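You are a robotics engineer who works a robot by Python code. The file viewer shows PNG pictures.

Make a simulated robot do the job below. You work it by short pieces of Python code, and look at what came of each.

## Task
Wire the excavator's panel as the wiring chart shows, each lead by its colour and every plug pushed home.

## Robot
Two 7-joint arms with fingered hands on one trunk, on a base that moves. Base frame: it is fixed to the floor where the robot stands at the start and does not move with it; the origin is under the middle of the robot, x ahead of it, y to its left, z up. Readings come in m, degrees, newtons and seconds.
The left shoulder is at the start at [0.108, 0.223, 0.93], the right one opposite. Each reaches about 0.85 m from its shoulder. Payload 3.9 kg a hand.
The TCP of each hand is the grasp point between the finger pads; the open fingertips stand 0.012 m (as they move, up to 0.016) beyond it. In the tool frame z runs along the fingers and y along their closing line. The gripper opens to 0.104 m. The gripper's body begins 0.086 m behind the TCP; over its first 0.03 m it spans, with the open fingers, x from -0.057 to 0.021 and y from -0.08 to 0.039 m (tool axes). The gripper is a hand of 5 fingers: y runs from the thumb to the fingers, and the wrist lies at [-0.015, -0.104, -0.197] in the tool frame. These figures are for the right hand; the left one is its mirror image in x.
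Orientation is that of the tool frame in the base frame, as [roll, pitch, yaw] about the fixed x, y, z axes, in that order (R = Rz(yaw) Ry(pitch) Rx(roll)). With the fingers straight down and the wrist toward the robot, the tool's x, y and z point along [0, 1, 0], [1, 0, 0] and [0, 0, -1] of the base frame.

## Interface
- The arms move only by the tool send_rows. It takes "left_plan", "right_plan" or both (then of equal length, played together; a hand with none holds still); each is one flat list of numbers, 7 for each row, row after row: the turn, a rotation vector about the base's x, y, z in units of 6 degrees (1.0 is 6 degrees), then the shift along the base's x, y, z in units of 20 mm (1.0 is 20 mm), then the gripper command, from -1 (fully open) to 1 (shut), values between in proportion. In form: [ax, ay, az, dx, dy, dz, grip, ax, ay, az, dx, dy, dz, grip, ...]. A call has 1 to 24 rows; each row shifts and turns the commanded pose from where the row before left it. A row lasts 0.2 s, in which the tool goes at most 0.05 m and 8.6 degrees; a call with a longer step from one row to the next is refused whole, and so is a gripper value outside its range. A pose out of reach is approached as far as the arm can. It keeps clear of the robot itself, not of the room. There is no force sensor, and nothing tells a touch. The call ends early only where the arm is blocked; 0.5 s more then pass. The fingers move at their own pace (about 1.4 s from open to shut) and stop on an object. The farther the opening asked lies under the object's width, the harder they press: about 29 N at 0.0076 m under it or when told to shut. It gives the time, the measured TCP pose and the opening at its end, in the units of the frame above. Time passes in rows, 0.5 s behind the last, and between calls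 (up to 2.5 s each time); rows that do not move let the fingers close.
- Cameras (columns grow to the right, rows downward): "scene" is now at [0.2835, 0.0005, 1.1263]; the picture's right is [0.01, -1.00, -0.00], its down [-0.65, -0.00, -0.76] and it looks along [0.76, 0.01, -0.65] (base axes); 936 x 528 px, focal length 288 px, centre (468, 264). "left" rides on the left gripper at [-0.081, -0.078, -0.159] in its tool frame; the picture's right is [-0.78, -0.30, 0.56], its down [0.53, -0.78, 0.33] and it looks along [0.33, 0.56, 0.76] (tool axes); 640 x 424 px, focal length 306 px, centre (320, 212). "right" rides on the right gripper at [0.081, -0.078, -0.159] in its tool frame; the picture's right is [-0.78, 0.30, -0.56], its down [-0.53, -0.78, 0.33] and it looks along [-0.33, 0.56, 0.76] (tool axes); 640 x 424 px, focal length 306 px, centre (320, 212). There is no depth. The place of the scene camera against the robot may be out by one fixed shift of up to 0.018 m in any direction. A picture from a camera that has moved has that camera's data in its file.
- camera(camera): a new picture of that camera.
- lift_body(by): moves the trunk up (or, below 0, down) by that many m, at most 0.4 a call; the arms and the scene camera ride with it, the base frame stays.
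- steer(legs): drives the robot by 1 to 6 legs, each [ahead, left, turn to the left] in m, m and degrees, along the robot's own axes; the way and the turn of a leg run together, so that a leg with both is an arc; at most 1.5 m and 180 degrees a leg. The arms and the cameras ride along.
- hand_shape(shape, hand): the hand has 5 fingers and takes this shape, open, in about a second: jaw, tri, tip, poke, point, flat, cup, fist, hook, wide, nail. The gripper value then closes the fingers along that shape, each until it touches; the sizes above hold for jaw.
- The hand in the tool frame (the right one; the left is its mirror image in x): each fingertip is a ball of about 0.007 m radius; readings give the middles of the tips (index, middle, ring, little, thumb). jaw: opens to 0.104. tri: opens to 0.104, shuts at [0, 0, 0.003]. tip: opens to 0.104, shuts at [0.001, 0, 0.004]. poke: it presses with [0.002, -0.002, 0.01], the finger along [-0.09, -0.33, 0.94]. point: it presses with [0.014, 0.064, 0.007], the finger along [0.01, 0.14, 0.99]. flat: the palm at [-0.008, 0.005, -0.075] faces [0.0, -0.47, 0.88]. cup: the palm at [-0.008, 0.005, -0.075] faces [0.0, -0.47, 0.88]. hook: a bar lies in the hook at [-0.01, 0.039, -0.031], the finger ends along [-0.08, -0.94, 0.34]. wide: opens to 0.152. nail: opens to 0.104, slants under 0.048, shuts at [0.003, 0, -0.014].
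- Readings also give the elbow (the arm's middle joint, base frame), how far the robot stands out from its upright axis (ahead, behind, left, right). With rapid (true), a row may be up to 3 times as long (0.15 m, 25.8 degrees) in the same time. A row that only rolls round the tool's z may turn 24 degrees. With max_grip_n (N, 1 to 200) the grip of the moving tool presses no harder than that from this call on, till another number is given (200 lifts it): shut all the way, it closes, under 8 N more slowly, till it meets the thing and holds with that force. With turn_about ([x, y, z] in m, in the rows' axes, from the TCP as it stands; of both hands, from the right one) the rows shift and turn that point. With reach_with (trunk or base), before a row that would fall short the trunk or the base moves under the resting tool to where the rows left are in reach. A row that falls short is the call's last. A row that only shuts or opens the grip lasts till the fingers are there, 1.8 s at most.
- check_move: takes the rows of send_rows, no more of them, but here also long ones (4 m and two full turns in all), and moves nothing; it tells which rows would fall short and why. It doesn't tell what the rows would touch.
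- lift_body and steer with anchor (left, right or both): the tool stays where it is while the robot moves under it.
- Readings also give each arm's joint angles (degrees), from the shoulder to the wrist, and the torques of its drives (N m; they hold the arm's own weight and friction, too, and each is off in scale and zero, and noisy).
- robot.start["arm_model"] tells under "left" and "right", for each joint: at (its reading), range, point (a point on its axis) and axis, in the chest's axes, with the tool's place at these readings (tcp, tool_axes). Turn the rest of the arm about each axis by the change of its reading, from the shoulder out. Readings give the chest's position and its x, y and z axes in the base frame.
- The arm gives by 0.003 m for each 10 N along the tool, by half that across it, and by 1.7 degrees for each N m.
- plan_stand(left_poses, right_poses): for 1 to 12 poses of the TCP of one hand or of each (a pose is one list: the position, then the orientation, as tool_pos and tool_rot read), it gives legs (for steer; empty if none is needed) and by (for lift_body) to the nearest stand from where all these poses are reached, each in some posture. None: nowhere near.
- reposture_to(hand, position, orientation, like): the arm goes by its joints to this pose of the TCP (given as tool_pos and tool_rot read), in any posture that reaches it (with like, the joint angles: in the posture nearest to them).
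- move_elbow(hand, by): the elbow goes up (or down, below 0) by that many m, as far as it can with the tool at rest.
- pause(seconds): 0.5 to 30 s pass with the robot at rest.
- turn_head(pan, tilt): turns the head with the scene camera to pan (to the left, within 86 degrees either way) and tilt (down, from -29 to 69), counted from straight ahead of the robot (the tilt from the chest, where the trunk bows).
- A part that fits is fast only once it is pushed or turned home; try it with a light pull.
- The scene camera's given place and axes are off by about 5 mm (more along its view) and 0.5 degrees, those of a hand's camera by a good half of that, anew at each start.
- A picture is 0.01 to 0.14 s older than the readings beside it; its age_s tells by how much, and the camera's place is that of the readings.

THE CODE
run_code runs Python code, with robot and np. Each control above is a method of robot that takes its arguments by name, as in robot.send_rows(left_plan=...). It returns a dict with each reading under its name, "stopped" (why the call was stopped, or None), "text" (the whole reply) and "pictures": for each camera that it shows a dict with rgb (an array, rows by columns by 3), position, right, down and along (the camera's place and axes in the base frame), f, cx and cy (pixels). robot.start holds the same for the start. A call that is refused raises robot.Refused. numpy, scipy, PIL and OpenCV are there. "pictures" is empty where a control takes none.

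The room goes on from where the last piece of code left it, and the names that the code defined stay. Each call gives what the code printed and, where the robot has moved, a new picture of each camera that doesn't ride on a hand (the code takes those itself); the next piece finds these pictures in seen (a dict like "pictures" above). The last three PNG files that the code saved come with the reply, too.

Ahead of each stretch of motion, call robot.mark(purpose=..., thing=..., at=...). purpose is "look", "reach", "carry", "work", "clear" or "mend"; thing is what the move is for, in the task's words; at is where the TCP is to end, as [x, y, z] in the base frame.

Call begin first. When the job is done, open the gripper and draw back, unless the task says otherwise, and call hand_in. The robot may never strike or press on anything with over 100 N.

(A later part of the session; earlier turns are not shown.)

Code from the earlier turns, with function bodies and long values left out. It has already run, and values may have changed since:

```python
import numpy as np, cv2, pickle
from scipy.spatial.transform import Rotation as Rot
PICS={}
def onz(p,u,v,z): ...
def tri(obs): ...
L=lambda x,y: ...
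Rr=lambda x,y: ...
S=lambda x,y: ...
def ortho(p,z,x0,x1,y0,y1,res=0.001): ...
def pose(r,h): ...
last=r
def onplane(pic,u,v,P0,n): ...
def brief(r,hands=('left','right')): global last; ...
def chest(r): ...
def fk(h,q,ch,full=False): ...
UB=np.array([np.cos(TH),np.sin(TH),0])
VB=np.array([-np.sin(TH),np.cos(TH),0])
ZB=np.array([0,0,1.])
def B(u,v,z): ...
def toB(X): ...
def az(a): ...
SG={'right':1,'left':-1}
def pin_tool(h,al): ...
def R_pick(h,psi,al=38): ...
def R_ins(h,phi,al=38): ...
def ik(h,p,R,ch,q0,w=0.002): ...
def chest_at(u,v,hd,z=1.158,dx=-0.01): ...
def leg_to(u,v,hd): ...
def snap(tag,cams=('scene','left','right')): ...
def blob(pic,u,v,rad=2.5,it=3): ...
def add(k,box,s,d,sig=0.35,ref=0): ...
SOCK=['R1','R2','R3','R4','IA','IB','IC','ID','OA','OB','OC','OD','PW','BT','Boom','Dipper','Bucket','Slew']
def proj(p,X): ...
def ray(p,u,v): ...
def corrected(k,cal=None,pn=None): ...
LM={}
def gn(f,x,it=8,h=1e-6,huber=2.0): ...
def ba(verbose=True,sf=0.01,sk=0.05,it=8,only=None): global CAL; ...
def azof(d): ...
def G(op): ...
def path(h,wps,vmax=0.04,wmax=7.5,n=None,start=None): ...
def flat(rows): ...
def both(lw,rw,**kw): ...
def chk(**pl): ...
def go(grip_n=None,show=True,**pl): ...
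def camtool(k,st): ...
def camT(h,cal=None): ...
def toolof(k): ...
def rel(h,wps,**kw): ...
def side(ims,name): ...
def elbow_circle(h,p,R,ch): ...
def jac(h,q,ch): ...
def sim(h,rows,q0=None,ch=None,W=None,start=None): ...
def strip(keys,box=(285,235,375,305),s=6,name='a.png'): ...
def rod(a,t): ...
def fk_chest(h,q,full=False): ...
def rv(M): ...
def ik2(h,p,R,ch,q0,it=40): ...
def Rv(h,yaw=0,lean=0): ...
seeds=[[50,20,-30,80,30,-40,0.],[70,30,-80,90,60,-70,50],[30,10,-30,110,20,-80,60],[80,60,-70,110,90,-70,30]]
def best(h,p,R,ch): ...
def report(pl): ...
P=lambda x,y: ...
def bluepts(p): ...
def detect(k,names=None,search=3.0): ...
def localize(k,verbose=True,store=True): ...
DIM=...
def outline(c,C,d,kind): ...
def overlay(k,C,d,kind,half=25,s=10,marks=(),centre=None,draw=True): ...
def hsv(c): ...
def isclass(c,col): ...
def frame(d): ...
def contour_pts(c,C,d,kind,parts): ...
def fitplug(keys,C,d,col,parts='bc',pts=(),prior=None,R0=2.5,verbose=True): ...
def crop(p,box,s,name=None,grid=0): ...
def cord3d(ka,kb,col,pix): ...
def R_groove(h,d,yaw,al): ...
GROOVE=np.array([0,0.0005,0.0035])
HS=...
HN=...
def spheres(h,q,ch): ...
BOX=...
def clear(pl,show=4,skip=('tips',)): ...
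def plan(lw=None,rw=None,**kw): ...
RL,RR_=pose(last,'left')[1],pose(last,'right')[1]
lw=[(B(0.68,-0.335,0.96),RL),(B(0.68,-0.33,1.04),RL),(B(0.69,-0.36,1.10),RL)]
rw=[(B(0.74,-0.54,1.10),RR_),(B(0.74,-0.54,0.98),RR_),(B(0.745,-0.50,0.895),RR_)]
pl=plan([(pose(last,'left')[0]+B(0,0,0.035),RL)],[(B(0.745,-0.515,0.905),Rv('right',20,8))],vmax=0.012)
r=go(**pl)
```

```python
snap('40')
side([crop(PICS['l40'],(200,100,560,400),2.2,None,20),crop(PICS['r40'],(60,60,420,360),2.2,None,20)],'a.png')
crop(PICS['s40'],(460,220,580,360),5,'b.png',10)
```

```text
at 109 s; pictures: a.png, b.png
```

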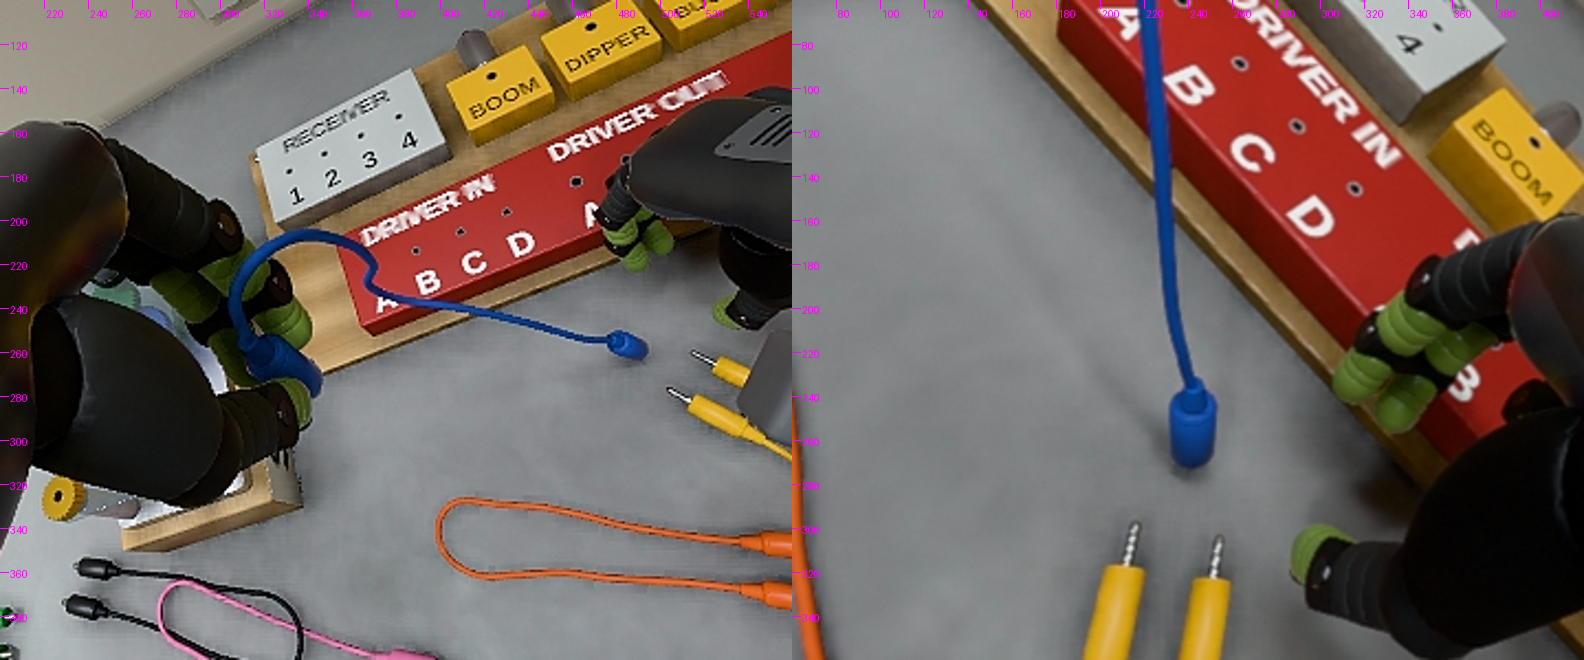

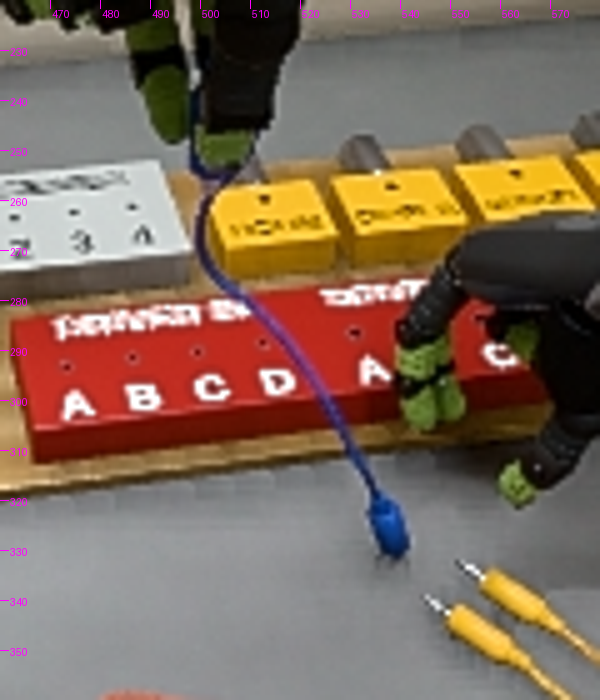

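```python
cs,cl,cr=[localize(k) for k in ('s40','l40','r40')]
X,e=tri([(cs,460+390/5,220+528/5),(cr,60+(1193-792)/2.2,60+428/2.2),(cl,200+628/2.2,100+345/2.2)]); print(toB(X),e)
X2,e=tri([(cs,460+376/5,220+492/5),(cr,60+(1194-792)/2.2,60+383/2.2),(cl,200+607/2.2,100+341/2.2)]); print(toB(X2),e)
C,d=fitplug(['s40','r40','l40'],X,X-X2,'blue')
print('beta',np.degrees(np.arcsin(-d[2])),'psi',azof(d),'tip',toB(C+d*0.022))
side([overlay(k,C,d,'pow',25,10) for k in ('s40','l40','r40')],'c.png')
for yaw in (0,15,30):
    Rg=R_groove('right',d,yaw,72); tgt=C-d*0.001-Rg@GROOVE; print(yaw,toB(Rg[:,2]).round(2),toB(Rg[:,1]).round(2))
    pl=plan(None,[(tgt-Rg[:,0]*0.02+ZB*0.01,Rg),(tgt,Rg,G(0.028),0.012)],vmax=0.02)
```

```text
s40 16 marks rms 0.19 pn [-0.3 -0.2  0.1] [-0.03 -0.    0.02]
l40 14 marks rms 0.11 pn [ 1.   0.3 -0.7] [ 0.04  0.   -0.  ]
r40 8 marks rms 0.09 pn [-1.  -0.7 -0.2] [-0.05 -0.    0.03]
[ 0.7311 -0.4741  0.8719] [array([-0.1, -0.1]), array([0.2, 0.5]), array([-0. ,  0.2])]
[ 0.7313 -0.4646  0.8959] [array([0.1, 0.4]), array([-1.3, -1.9]), array([ 0.8, -0.8])]
fit n [43, 42, 39] rms 0.69 C [ 0.7312 -0.4738  0.872 ] d [-0.037 -0.349 -0.936] sd mm [0.11 0.08 0.35] deg [0.3 0.4]
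beta 69.46445745435808 psi -96.12332593725772 tip [ 0.7303 -0.4815  0.8514]
0 [-0.04 -0.04 -1.  ] [ 1.   -0.01 -0.04]
right 6 q [ 52.  45. -53. 115.  38. -85.  50.] elbow end [ 0.44 -0.7   1.  ] minV -0.735 minZ 1.005 wrist [ 0.63 -0.48  1.08] err 0.0 margin 29.0
[(0.044, 'r:panel', 5, 'mcp'), (0.047, 'arms', 3, ('tips', 'cam')), (0.05, 'r:wallR', 0, 'elbow'), (0.069, 'r:bench', 5, 'mcp')]
15 [-0.11 -0.05 -0.99] [ 0.97  0.22 -0.12]
right 5 q [ 54.  46. -53. 110.  50. -80.  34.] elbow end [ 0.44 -0.7   1.02] minV -0.731 minZ 1.016 wrist [ 0.65 -0.5   1.09] err 0.0 margin 34.0
[(0.039, 'r:panel', 4, 'mcp'), (0.05, 'arms', 4, ('tips', 'cam')), (0.054, 'r:wallR', 0, 'elbow'), (0.066, 'r:bench', 4, 'mcp')]
30 [-0.18 -0.08 -0.98] [ 0.88  0.44 -0.2 ]
right 5 q [ 57.  46. -53. 103.  62. -79.  16.] elbow end [ 0.45 -0.7   1.02] minV -0.728 minZ 1.024 wrist [ 0.68 -0.52  1.09] err 0.0 margin 36.0
[(0.035, 'r:panel', 4, 'mcp'), (0.055, 'arms', 4, ('tips', 'cam')), (0.057, 'r:wallR', 0, 'elbow'), (0.063, 'r:bench', 4, 'mcp')]
at 109 s; pictures: c.png
```

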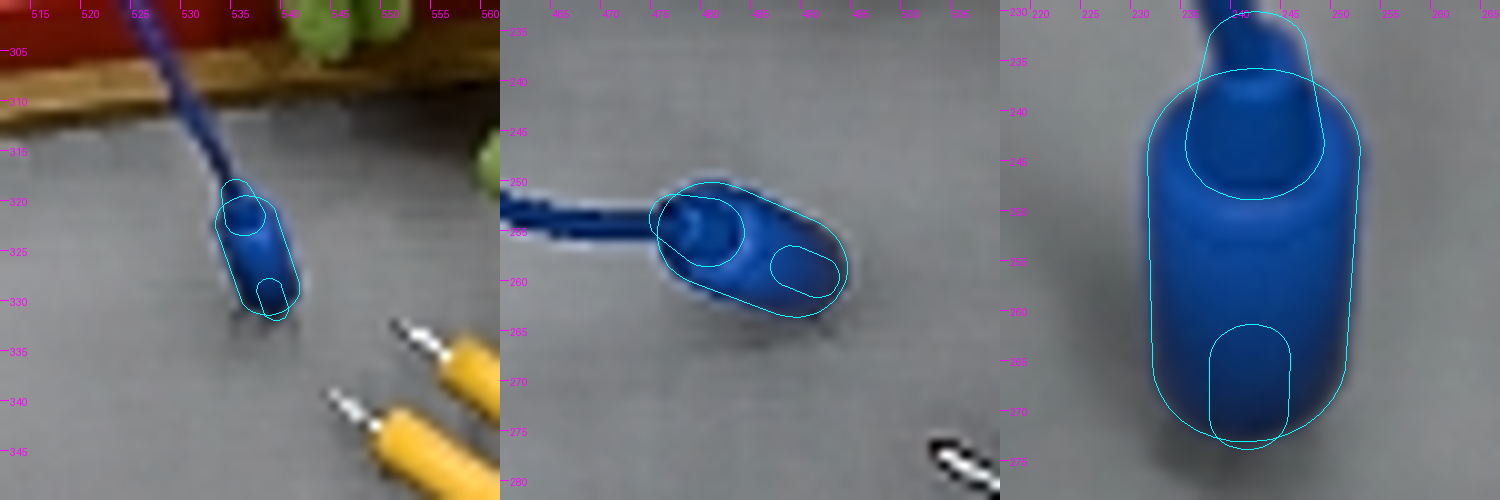

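```python
import inspect
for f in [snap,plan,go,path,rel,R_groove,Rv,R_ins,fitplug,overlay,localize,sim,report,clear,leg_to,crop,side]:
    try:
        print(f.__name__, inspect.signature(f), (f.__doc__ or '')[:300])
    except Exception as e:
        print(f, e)
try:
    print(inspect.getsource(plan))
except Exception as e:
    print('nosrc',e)
snap('41',['scene','left','right'])
from PIL import Image
for c in 'slr':
    Image.fromarray(PICS[c+'41']['rgb']).resize((PICS[c+'41']['rgb'].shape[1]*2,PICS[c+'41']['rgb'].shape[0]*2),Image.LANCZOS).save(f'{c}41.png')
print(toB(C),d)
```

```text
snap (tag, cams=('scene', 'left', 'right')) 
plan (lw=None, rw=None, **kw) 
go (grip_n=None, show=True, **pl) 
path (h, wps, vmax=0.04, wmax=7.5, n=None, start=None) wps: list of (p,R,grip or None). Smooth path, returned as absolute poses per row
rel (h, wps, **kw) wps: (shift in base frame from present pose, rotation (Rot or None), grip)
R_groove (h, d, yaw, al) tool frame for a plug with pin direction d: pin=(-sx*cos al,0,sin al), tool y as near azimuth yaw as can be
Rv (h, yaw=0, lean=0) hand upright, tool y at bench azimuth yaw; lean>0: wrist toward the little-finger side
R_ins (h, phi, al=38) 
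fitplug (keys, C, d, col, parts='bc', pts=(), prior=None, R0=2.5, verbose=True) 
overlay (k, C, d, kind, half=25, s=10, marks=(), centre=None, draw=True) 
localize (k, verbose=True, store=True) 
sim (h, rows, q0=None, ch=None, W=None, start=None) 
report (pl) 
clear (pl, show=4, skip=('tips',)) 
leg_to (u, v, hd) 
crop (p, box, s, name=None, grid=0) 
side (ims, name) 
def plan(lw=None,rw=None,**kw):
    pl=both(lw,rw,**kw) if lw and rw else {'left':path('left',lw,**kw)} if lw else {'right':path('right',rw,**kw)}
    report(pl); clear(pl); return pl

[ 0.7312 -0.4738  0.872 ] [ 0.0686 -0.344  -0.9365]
at 109 s; pictures: s41.png, l41.png, r41.png
```

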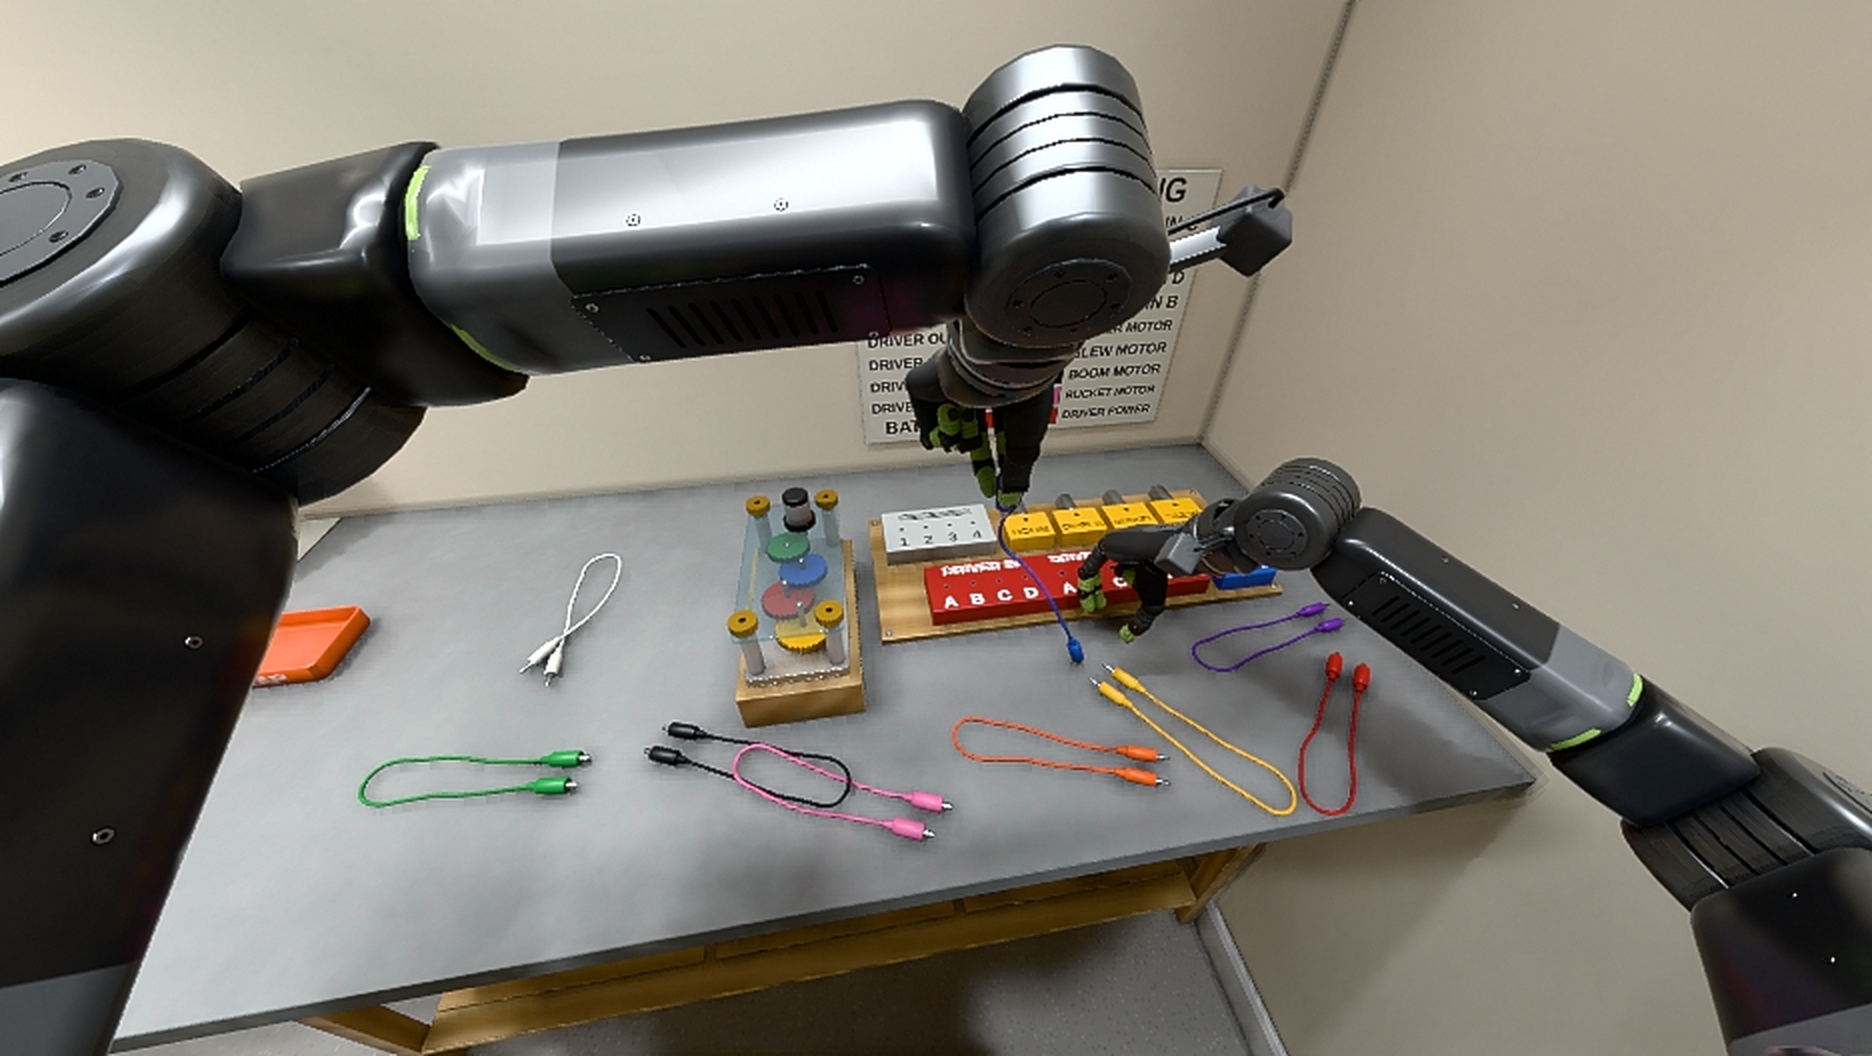

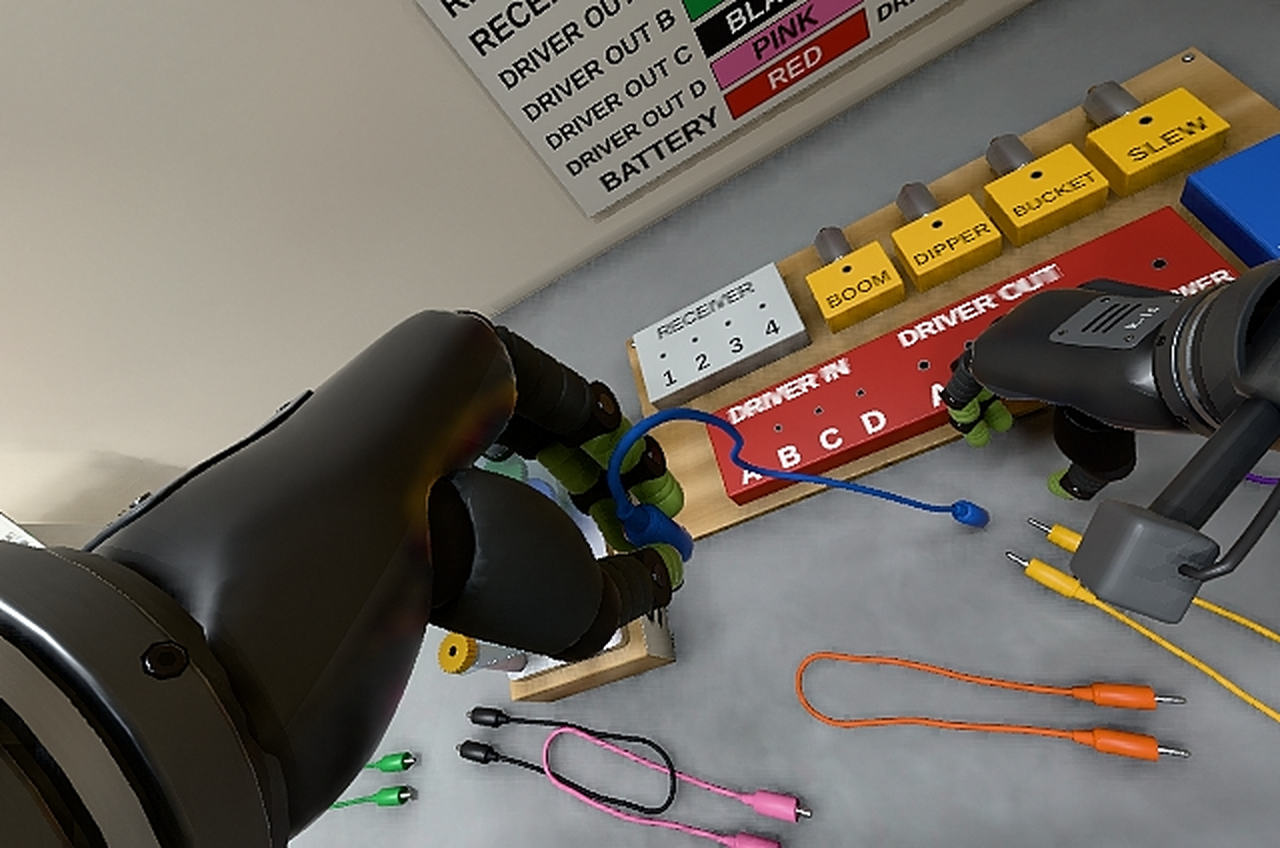

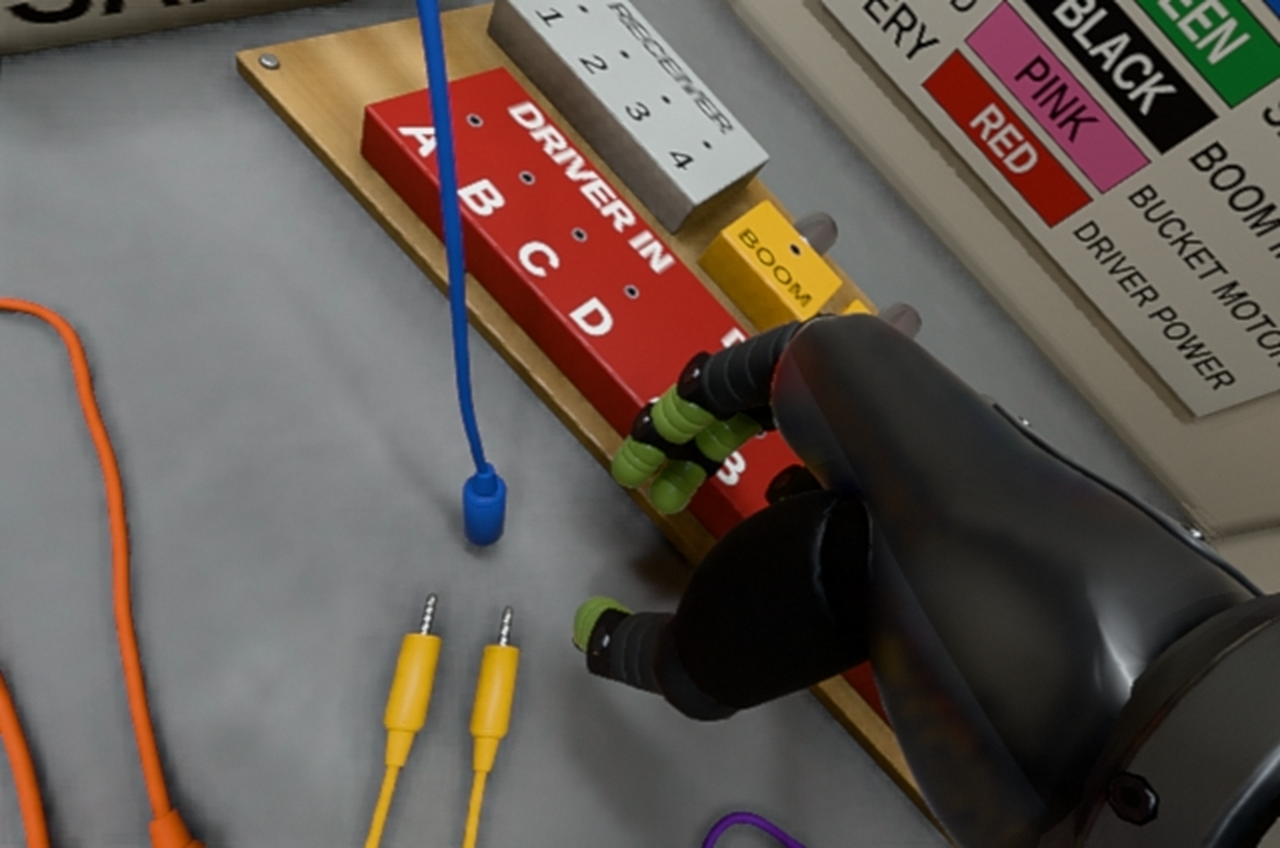

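```python
for k in ['l41','r41','s41']: localize(k)
C,d=fitplug(['l41','r41','s41'],C,d,'blue')
side([overlay(k,C,d,'pow',25,10) for k in ['l41','r41','s41']],'a.png')
Rg=R_groove('right',d,12,72); tgt=C-d*0.001-Rg@GROOVE
print(toB(tgt),Rot.from_matrix(Rg).as_euler('xyz',degrees=True), toB(pose(last,'right')[0]), toB(Rg[:,0]))
pl=plan(None,[(tgt-Rg[:,0]*0.02+ZB*0.01,Rg),(tgt,Rg,G(0.028),0.012)],vmax=0.02)
print(BOX)
```

```text
l41 14 marks rms 0.11 pn [ 1.   0.3 -0.7] [ 0.04  0.   -0.  ]
r41 8 marks rms 0.09 pn [-1.  -0.7 -0.2] [-0.05 -0.    0.02]
s41 16 marks rms 0.19 pn [-0.3 -0.2  0.1] [-0.03 -0.    0.02]
fit n [39, 42, 43] rms 0.69 C [ 0.7312 -0.4738  0.872 ] d [-0.038 -0.349 -0.936] sd mm [0.11 0.08 0.35] deg [0.3 0.4]
[ 0.7311 -0.4734  0.8764] [-174.0562    1.6781  117.4537] [ 0.745  -0.514   0.9034] [-0.1745  0.9842 -0.0293]
right 5 q [ 54.  46. -53. 111.  47. -81.  37.] elbow end [ 0.44 -0.7   1.01] minV -0.731 minZ 1.014 wrist [ 0.65 -0.5   1.09] err 0.0 margin 33.0
[(0.04, 'r:panel', 4, 'mcp'), (0.05, 'arms', 4, ('tips', 'cam')), (0.054, 'r:wallR', 0, 'elbow'), (0.067, 'r:bench', 4, 'mcp')]
{'gear': ([0.712, -0.243, 0.85], [0.93, -0.125, 0.987]), 'gearmotor': ([0.87, -0.205, 0.85], [0.905, -0.17, 1.012]), 'wallR': ([-2, -2, 0], [2, -0.85, 3]), 'wallB': ([1.135, -2, 0], [2, 2, 3]), 'bench': ([0.535, -2, 0.81], [2, 2, 0.852]), 'panel': ([0.795, -0.755, 0.85], [0.99, -0.29, 0.8865])}
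at 109 s; pictures: a.png
```

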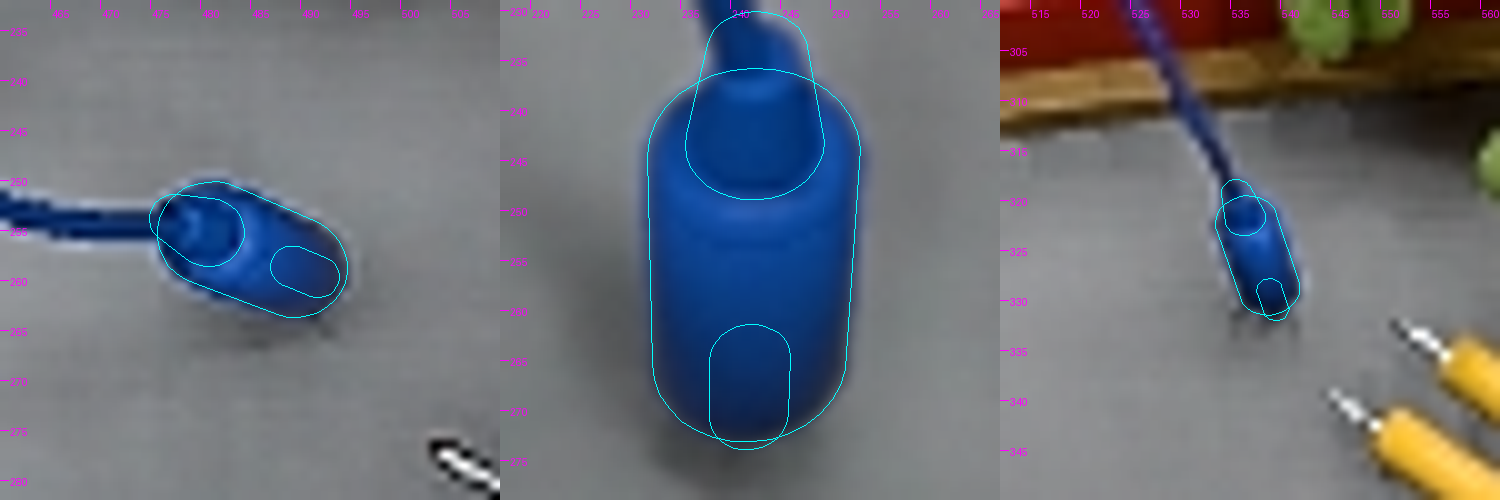

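```python
robot.mark(purpose='reach',thing='blue lead, second plug',at=[float(x) for x in tgt])
rows=path('right',[(tgt-Rg[:,0]*0.02+ZB*0.01,Rg),(tgt,Rg,G(0.028),0.012)],vmax=0.02,start=toolof('r41'))
r=go(right=rows)
snap('42',['scene','left','right'])
for k in ['l42','r42','s42']: localize(k)
pT,RT=toolof('r42'); print('plug in tool',(RT.T@(C-pT)).round(4),(RT.T@d).round(3))
side([overlay(k,C,d,'pow',40,6) for k in ['l42','r42','s42']],'a.png')
```

```text
t 110.2 stopped None base [0.322, -0.1488, 12.6] chest [0.3091, -0.1526, 1.1577]
  right [0.8397, -0.2329, 0.8772] [-174.3, 1.8, 117.1] open 0.0292 q [53.4, 46.3, -52.5, 111.7, 46.8, -81.2, 37.2] elbow [0.6303, -0.5366, 1.0178]
l42 17 marks rms 0.11 pn [ 1.1  0.4 -0.8] [ 0.03  0.01 -0.01]
r42 8 marks rms 0.1 pn [-0.4  0.6 -1.2] [-0.01  0.04 -0.  ]
s42 14 marks rms 0.19 pn [-0.4 -0.1  0.3] [-0.03  0.    0.01]
plug in tool [-0.0005  0.0011  0.0054] [-0.308 -0.002  0.951]
at 110 s; pictures: scene, a.png
```

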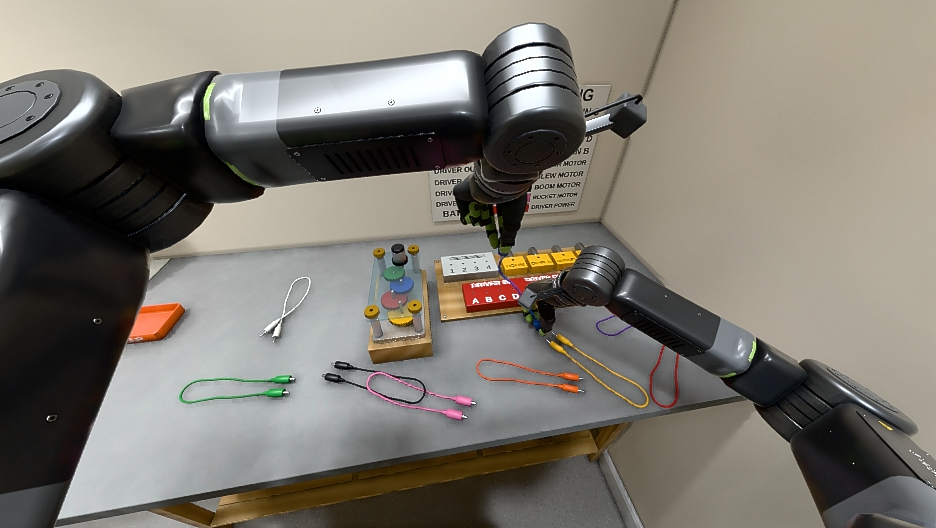

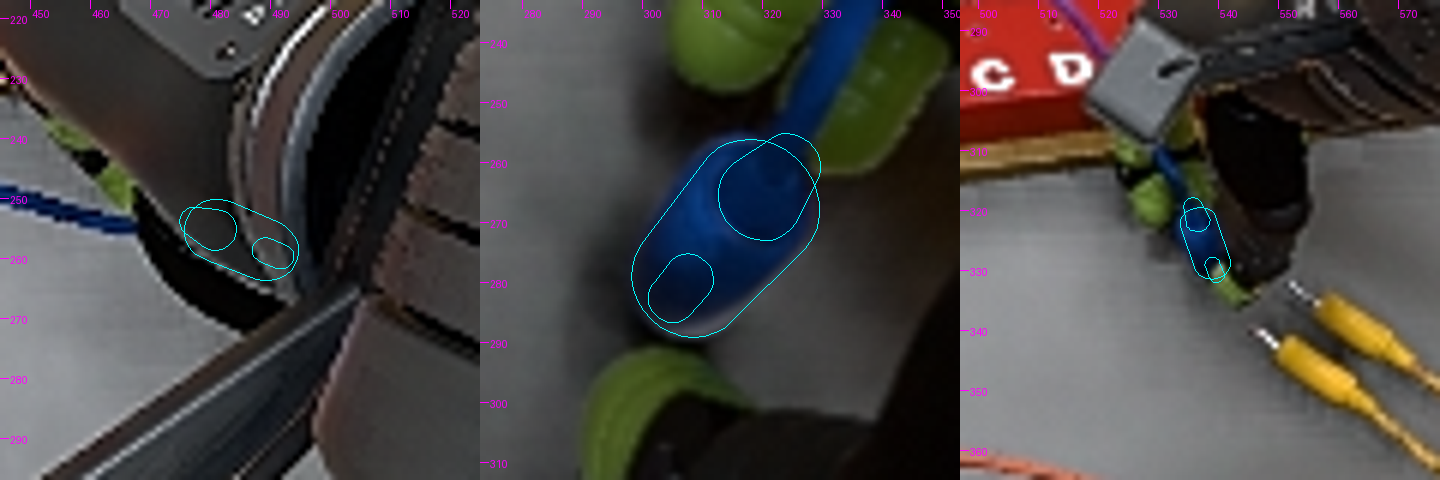

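```python
r=go(grip_n=10,right=np.array([[0,0,0,0,0,0,1.0]]))
print(r['text'][-900:])
```

```text
t 111.7 stopped None base [0.322, -0.1488, 12.6] chest [0.3091, -0.1527, 1.1577]
  right [0.8398, -0.2331, 0.8774] [-174.4, 1.7, 117.3] open 0.0071 q [53.5, 46.3, -52.5, 111.7, 46.9, -81.1, 37.1] elbow [0.6303, -0.5366, 1.0178]
nt torques: [13.49, 2.38, 5.2, -2.71, -0.78, 0.1, -0.01]
left_elbow: [0.5874, 0.1516, 1.2912]
right_tool_pos: [0.8398, -0.2331, 0.8774]
right_tool_rot: [-174.4, 1.7, 117.3]
right_opening: 0.0071
right_shape: tri
right_fingertips: [[0.0081, 0.0106, 0.0037], [-0.0087, 0.0078, 0.0035], [-0.0244, -0.0068, -0.0562], [-0.0359, -0.0074, -0.0622], [0.0004, -0.0126, 0.0037]]
right_joint angles: [53.5, 46.3, -52.5, 111.7, 46.9, -81.1, 37.1]
right_joint torques: [12.05, 3.75, 6.66, 2.62, -0.39, 0.47, -0.01]
right_elbow: [0.6303, -0.5366, 1.0178]
right joints allow a turn about the tool's z of: [140.0, -190.0]
trunk travel left (down, up): [-0.273, 0.118]
robot x, y, heading: [0.322, -0.1488, 12.6]
stands out: [0.541, 0.382, 0.288, 0.529]
chest position: [0.3091, -0.1527, 1.1577]
chest axes: [[0.9748, 0.2166, -0.0536], [-0.2168, 0.9762, 0.0014], [0.0527, 0.0102, 0.9986]]
head pan, tilt: [-5.1, 36.0]
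at 112 s; pictures: scene
```

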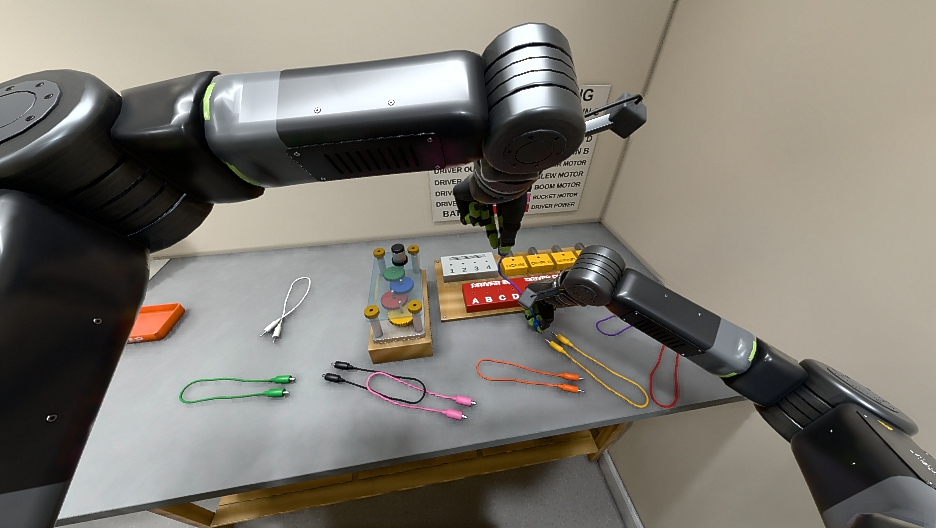

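```python
snap('43',['scene','left','right'])
for k in ['l43','r43','s43']: localize(k)
C1,d1=fitplug(['r43','s43'],C,d,'blue')
pT,RT=toolof('r43'); print('plug in tool',(RT.T@(C1-pT)).round(4),(RT.T@d1).round(3))
side([overlay(k,C1,d1,'pow',40,6) for k in ['r43','s43']],'a.png')
```

```text
l43 17 marks rms 0.1 pn [ 1.   0.3 -0.8] [ 0.03  0.   -0.01]
r43 8 marks rms 0.08 pn [-0.4  0.5 -1.1] [-0.02  0.06  0.  ]
s43 14 marks rms 0.2 pn [-0.4 -0.1  0.3] [-0.06 -0.    0.03]
fit n [7, 15] rms 0.5 C [ 0.7295 -0.4722  0.8696] d [ 0.353 -0.363 -0.862] sd mm [2.9  1.23 5.27] deg [0.9 1.2]
plug in tool [0.0017 0.0003 0.0082] [-0.392  0.372  0.841]
at 112 s; pictures: a.png
```

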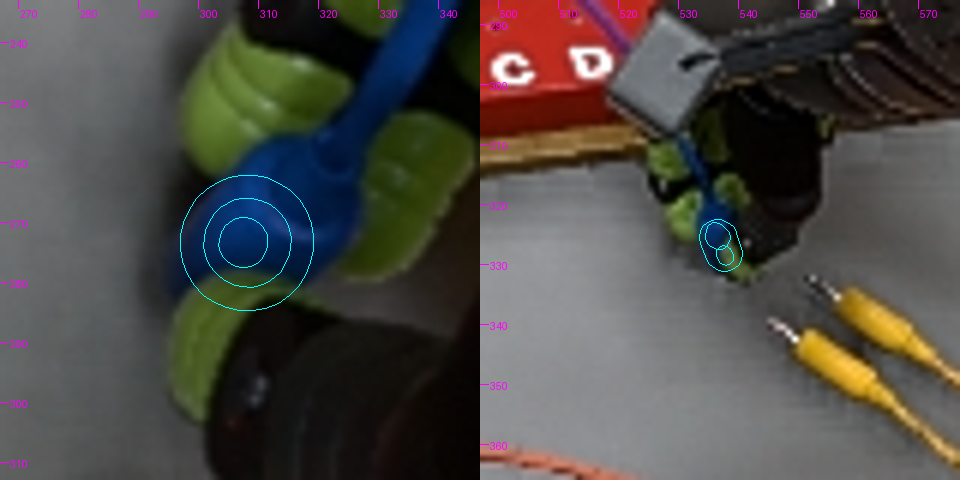

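```python
ch=chest(last)
for h in('left','right'):
    p,R,P,A=fk(h,last[h+'_joint angles'],ch,True); print(h,toB(P).round(3).tolist(), 'ua',np.linalg.norm(P[3]-P[1]).round(3),'fa',np.linalg.norm(P[5]-P[3]).round(3))
print(SOCK,len(seeds),HS.round(3).tolist())
def insp(h,n,yaw,lean=19,dz=0.0,kind='pow'):
    R=Rv(h,yaw,lean); return LM[n]+ZB*(0.01325+dz)-R@np.array([0,0,0.005]),R
def reach(h,n,ch,yaws):
    out=[]
    for y in yaws:
        p,R=insp(h,n,y); q,e,E=best(h,p,R,ch)
        if e<0.002: out.append((y,int(q[3])))
    return out
for st in [(0.263,-0.238,-4.8),(0.29,-0.34,-5),(0.29,-0.34,-15),(0.30,-0.42,0),(0.30,-0.42,-10)]:
    c=chest_at(*st); print(st)
    for n in ['OA','OD','PW','Boom','R1']: print('  L',n,reach('left',n,c,range(-90,31,30)))
    for n in ['Dipper','Slew','R4']: print('  R',n,reach('right',n,c,range(-60,61,30)))
```

```text
left [[0.299, -0.088, 1.156], [0.305, -0.019, 1.156], [0.395, -0.017, 1.196], [0.603, -0.033, 1.292], [0.607, -0.13, 1.31], [0.577, -0.332, 1.329], [0.611, -0.334, 1.285]] ua 0.328 fa 0.303
right [[0.273, -0.394, 1.156], [0.267, -0.463, 1.155], [0.313, -0.538, 1.112], [0.439, -0.704, 1.014], [0.516, -0.645, 1.032], [0.647, -0.496, 1.085], [0.675, -0.492, 1.039]] ua 0.328 fa 0.303
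['R1', 'R2', 'R3', 'R4', 'IA', 'IB', 'IC', 'ID', 'OA', 'OB', 'OC', 'OD', 'PW', 'BT', 'Boom', 'Dipper', 'Bucket', 'Slew'] 4 [[0.0, 0.0, 0.002, 0.018], [0.0, 0.035, -0.03, 0.022], [0.0, -0.022, -0.035, 0.018], [-0.035, 0.012, -0.05, 0.025], [-0.002, 0.028, -0.07, 0.026], [-0.03, 0.015, -0.08, 0.028], [0.0, -0.028, -0.07, 0.025], [-0.015, -0.02, -0.1, 0.038], [-0.015, -0.055, -0.13, 0.035], [-0.015, -0.075, -0.158, 0.04], [-0.015, -0.104, -0.197, 0.06], [0.081, -0.082, -0.167, 0.031], [0.045, -0.078, -0.162, 0.016]]
(0.263, -0.238, -4.8)
  L OA [(-30, 45), (0, 52)]
  L OD []
  L PW []
  L Boom []
  L R1 [(-30, 28), (0, 52), (30, 50)]
  R Dipper [(-60, 64), (-30, 64), (0, 46)]
  R Slew [(-60, 53), (-30, 45)]
  R R4 [(-60, 58), (-30, 65), (0, 54)]
(0.29, -0.34, -5)
  L OA [(-60, 56), (-30, 77), (0, 84), (30, 77)]
  L OD [(-60, 29), (-30, 58), (0, 63), (30, 51)]
  L PW [(-30, 42), (0, 47)]
  L Boom [(-30, 37), (0, 54), (30, 48)]
  L R1 [(-30, 57), (0, 74), (30, 76)]
  R Dipper [(-60, 73), (-30, 77), (0, 67), (30, 39)]
  R Slew [(-60, 73), (-30, 71), (0, 53)]
  R R4 [(-60, 57), (-30, 68), (0, 63), (30, 39)]
(0.29, -0.34, -15)
  L OA [(-90, 41), (-60, 71), (-30, 88), (0, 94), (30, 87)]
  L OD [(-60, 53), (-30, 72), (0, 75), (30, 64)]
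  L PW [(-60, 35), (-30, 59), (0, 62), (30, 46)]
  L Boom [(-60, 15), (-30, 58), (0, 69), (30, 64)]
  L R1 [(-60, 43), (-30, 71), (0, 86), (30, 88)]
  R Dipper [(-60, 59), (-30, 63), (0, 50)]
  R Slew [(-60, 58), (-30, 56), (0, 30)]
  R R4 [(-60, 38), (-30, 53), (0, 46)]
(0.3, -0.42, 0)
  L OA [(-90, 26), (-60, 64), (-30, 84), (0, 93), (30, 90)]
  L OD [(-60, 49), (-30, 71), (0, 78), (30, 71)]
  L PW [(-60, 34), (-30, 61), (0, 67), (30, 57)]
  L Boom [(-30, 48), (0, 64), (30, 63)]
  L R1 [(-30, 55), (0, 75), (30, 80)]
  R Dipper [(-60, 77), (-30, 84), (0, 78), (30, 58)]
  R Slew [(-60, 84), (-30, 85), (0, 73), (30, 48)]
  R R4 [(-60, 54), (-30, 69), (0, 68), (30, 50)]
(0.3, -0.42, -10)
  L OA [(-90, 52), (-60, 77), (-30, 95), (0, 102), (30, 99)]
  L OD [(-90, 29), (-60, 65), (-30, 83), (0, 88), (30, 81)]
  L PW [(-60, 55), (-30, 74), (0, 78), (30, 69)]
  L Boom [(-60, 32), (-30, 65), (0, 77), (30, 76)]
  L R1 [(-60, 39), (-30, 70), (0, 86), (30, 91)]
  R Dipper [(-60, 64), (-30, 72), (0, 65), (30, 38)]
  R Slew [(-60, 72), (-30, 73), (0, 60), (30, 16)]
  R R4 [(-60, 34), (-30, 55), (0, 53), (30, 23)]
at 112 s; pictures: none, as the robot has not moved
```

```python
def campose(h,p,R):
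    t=camT(h); return dict(position=p+R@t['position'],right=R@t['right'],down=R@t['down'],along=R@t['along'],f=t['f'],cx=t['cx'],cy=t['cy'])
def occl(o,X,qs,skip=()):
    out=[]
    for h,q in qs.items():
        S,r=spheres(h,q,chest(last)); v=X-o; L=np.linalg.norm(v); v=v/L; t=np.clip((S-o)@v,0,L); D=np.linalg.norm(S-o-t[:,None]*v,axis=1)-r
        out+=[(round(float(D[i]),3),h[0]+':'+HN[i]) for i in range(len(r)) if h[0]+':'+HN[i] not in skip]
    return sorted(out)[:3]
def endq(pl): return {h:(sim(h,pl[h])[-1][0] if h in pl else np.array(last[h+'_joint angles'])) for h in('left','right')}
def view(pl,X,obs):
    qs=endq(pl); p,R=fk(obs,qs[obs],chest(last)); c=campose(obs,p,R); v=X-c['position']; o='r' if obs=='left' else 'l'
    print(obs,'cam sees at',proj(c,X).round(),'dist',np.linalg.norm(v).round(3),'elev',np.degrees(np.arcsin(-v[2]/np.linalg.norm(v))).round(),'az',round(azof(v)),occl(c['position'],X,qs,(obs[0]+':cam',obs[0]+':bracket',o+':tips')))
    s=PICS[[k for k in PICS if k[0]=='s'][-1]]; print('head',occl(np.array(s['position']),X,qs,(o+':tips',)))
HOLD={'right':(np.array([0.0008,0,0.005]),np.array([-0.31,0,0.951])),'left':(np.array([0.0,0,0.004]),np.array([0.358,0,0.934]))}
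def over(h,X,yaw,gap,kind='pow',hold=None):
    """tool pose with the held plug upright, pin tip gap above X"""
    Ct,dt=hold or HOLD[h]; dt=dt/np.linalg.norm(dt); D=DIM[kind]
    yt=np.array([0,1.,0]); yt=yt-dt*(yt@dt); yt/=np.linalg.norm(yt); Mt=np.stack([np.cross(yt,dt),yt,dt],1)
    y=az(yaw); Mw=np.stack([np.cross(y,-ZB),y,-ZB],1); R=Mw@Mt.T
    return X+ZB*(gap+D['lb']/2+D['lp'])-R@Ct,R
pR,RR_=over('right',LM['Dipper'],-5,0.007)
p0,R0=pose(last,'right'); pl0,Rl0=pose(last,'left')
for Lp,ly in [((0.80,-0.385,0.8866),-10),((0.82,-0.37,0.8866),-15),((0.83,-0.39,0.8866),0),((0.78,-0.40,0.8866),0)]:
    pL,RL_=over('left',B(*Lp),ly,0.015)
    rw=[(p0+ZB*0.045,R0,None,0.02),(pR+ZB*0.025-UB*0.04,RR_),(pR,RR_,None,0.02)]
    lw=[(pl0+VB*0.01-ZB*0.01,Rl0,None,0.01),(pL+ZB*0.05,RL_),(pL,RL_,None,0.025)]
    pl=plan(lw,rw,vmax=0.03); view(pl,LM['Dipper']+ZB*0.008,'left')
```

```text
left 12 q [ 89.  13. -94.  87.  53. -57.  88.] elbow end [0.63 0.01 1.13] minV -0.028 minZ 1.134 wrist [ 0.71 -0.28  1.11] err 0.0 margin 18.0
right 12 q [ 70.  29. -43.  52.  60. -63.  15.] elbow end [ 0.53 -0.63  1.05] minV -0.708 minZ 1.019 wrist [ 0.83 -0.62  1.1 ] err 0.0 margin 29.0
[(0.017, 'arms', 2, ('tips', 'cam')), (0.054, 'r:panel', 0, 'mcp'), (0.055, 'l:gear', 11, 'palm'), (0.077, 'r:wallR', 3, 'elbow')]
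left cam sees at [408.  81.] dist 0.355 elev 37.0 az -36 [(0.028, 'r:thumb'), (0.043, 'r:fing'), (0.046, 'l:wrist')]
head [(0.012, 'l:cam'), (0.025, 'r:thumb'), (0.043, 'r:fing')]
left 12 q [ 88.  16. -92.  83.  59. -52.  75.] elbow end [0.63 0.02 1.13] minV -0.028 minZ 1.128 wrist [ 0.74 -0.26  1.11] err 0.0 margin 18.0
right 12 q [ 70.  29. -43.  52.  60. -63.  15.] elbow end [ 0.53 -0.63  1.05] minV -0.708 minZ 1.019 wrist [ 0.83 -0.62  1.1 ] err 0.0 margin 29.0
[(0.021, 'arms', 2, ('tips', 'cam')), (0.04, 'l:gear', 11, 'palm'), (0.054, 'r:panel', 0, 'mcp'), (0.077, 'r:wallR', 3, 'elbow')]
left cam sees at [414.  82.] dist 0.354 elev 37.0 az -42 [(0.03, 'r:thumb'), (0.043, 'r:fing'), (0.046, 'l:wrist')]
head [(0.025, 'r:thumb'), (0.042, 'l:cam'), (0.043, 'r:fing')]
left 12 q [ 90.   9. -95.  81.  52. -60.  96.] elbow end [ 0.63 -0.02  1.14] minV -0.028 minZ 1.14 wrist [ 0.72 -0.3   1.11] err 0.0 margin 18.0
right 12 q [ 70.  29. -43.  52.  60. -63.  15.] elbow end [ 0.53 -0.63  1.05] minV -0.708 minZ 1.019 wrist [ 0.83 -0.62  1.1 ] err 0.0 margin 29.0
[(0.018, 'arms', 2, ('tips', 'cam')), (0.054, 'r:panel', 0, 'mcp'), (0.061, 'l:gear', 11, 'mcp2'), (0.077, 'r:wallR', 3, 'elbow')]
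left cam sees at [460. 105.] dist 0.326 elev 41.0 az -37 [(0.025, 'r:thumb'), (0.042, 'r:fing'), (0.046, 'l:wrist')]
head [(0.018, 'l:cam'), (0.025, 'r:thumb'), (0.043, 'r:fing')]
left 12 q [ 92.   9. -97.  90.  49. -66. 105.] elbow end [ 0.63 -0.02  1.15] minV -0.028 minZ 1.146 wrist [ 0.67 -0.31  1.11] err 0.0 margin 18.0
right 12 q [ 70.  29. -43.  52.  60. -63.  15.] elbow end [ 0.53 -0.63  1.05] minV -0.708 minZ 1.019 wrist [ 0.83 -0.62  1.1 ] err 0.0 margin 29.0
[(0.015, 'arms', 2, ('tips', 'cam')), (0.054, 'r:panel', 0, 'mcp'), (0.071, 'l:gear', 11, 'mcp2'), (0.077, 'r:wallR', 3, 'elbow')]
left cam sees at [423.  80.] dist 0.355 elev 37.0 az -29 [(0.025, 'r:thumb'), (0.043, 'r:fing'), (0.046, 'l:wrist')]
head [(-0.022, 'l:cam'), (0.025, 'l:bracket'), (0.025, 'r:thumb')]
at 112 s; pictures: none, as the robot has not moved
```

```python
pL,RL_=over('left',B(0.82,-0.378,0.8866),-10,0.015)
rw=[(p0+ZB*0.045,R0,None,0.018),(pR+ZB*0.025-UB*0.04,RR_),(pR,RR_,None,0.02)]
lw=[(pl0+VB*0.02-ZB*0.03+UB*0.015,Rl0,None,0.018),(pL+ZB*0.05,RL_),(pL,RL_,None,0.025)]
pl=plan(lw,rw,vmax=0.03); view(pl,LM['Dipper']+ZB*0.008,'left')
robot.mark(purpose='carry',thing='blue lead to DIPPER MOTOR',at=[float(x) for x in pR])
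r=go(**pl)
```

```text
left 13 q [ 89.  14. -93.  84.  55. -55.  83.] elbow end [0.63 0.01 1.13] minV -0.026 minZ 1.133 wrist [ 0.73 -0.27  1.11] err 0.0 margin 18.0
right 13 q [ 70.  29. -43.  52.  60. -63.  15.] elbow end [ 0.53 -0.63  1.05] minV -0.707 minZ 1.018 wrist [ 0.83 -0.62  1.1 ] err 0.0 margin 28.0
[(0.029, 'arms', 2, ('tips', 'cam')), (0.048, 'l:gear', 12, 'palm'), (0.052, 'r:panel', 0, 'mcp'), (0.078, 'l:panel', 12, 'mcp2')]
left cam sees at [427.  87.] dist 0.346 elev 38.0 az -40 [(0.028, 'r:thumb'), (0.043, 'r:fing'), (0.046, 'l:wrist')]
head [(0.025, 'r:thumb'), (0.029, 'l:cam'), (0.043, 'r:fing')]
t 115.3 stopped None base [0.322, -0.1488, 12.6] chest [0.3111, -0.1512, 1.1588]
  left [0.8937, -0.1142, 0.927] [179.9, 21.0, 97.4] open 0.0042 q [89.0, 13.7, -93.1, 83.8, 55.1, -55.3, 83.5] elbow [0.6009, 0.2007, 1.1317]
  right [1.0653, -0.2489, 0.9187] [-179.5, -18.2, 102.4] open 0.0052 q [69.4, 28.4, -41.8, 51.5, 59.8, -63.1, 14.4] elbow [0.6963, -0.4408, 1.0489]
at 115 s; pictures: scene
```

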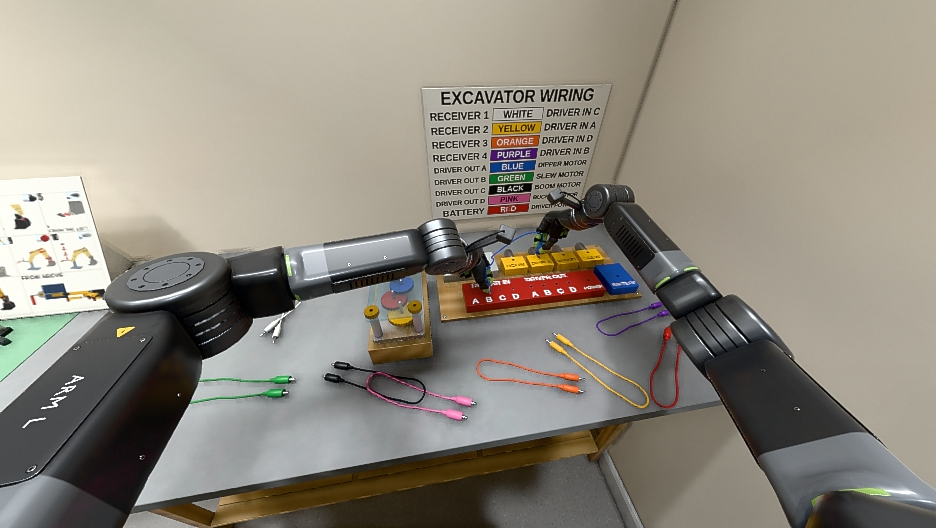

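```python
snap('44')
for k in ['l44','r44','s44']: localize(k)
pT,RT=toolof('r44'); C1=pT+RT@HOLD['right'][0]; d1=RT@HOLD['right'][1]; print(toB(C1),toB(d1),toB(LM['Dipper']))
side([overlay(k,C1,d1,'pow',h,s,marks=[LM['Dipper']]) for k,h,s in [('l44',30,9),('r44',45,6),('s44',15,18)]],'a.png')
side([Image.fromarray(PICS[k]['rgb']).resize((960,636),Image.LANCZOS) for k in ['l44','r44']],'b.png')
```

```text
l44 13 marks rms 0.23 pn [ 0.6 -1.3  0.4] [-0.03  0.01  0.12]
r44 2 marks rms 0.12 pn [-1.2 -0.3 -0.2] [-0.    0.07 -0.03]
s44 13 marks rms 0.17 pn [-0.2 -0.1 -0.1] [-0.03  0.    0.  ]
[ 0.9409 -0.5525  0.9147] [-0.0077  0.0031 -1.0002] [ 0.9417 -0.5535  0.8867]
at 115 s; pictures: a.png, b.png
```

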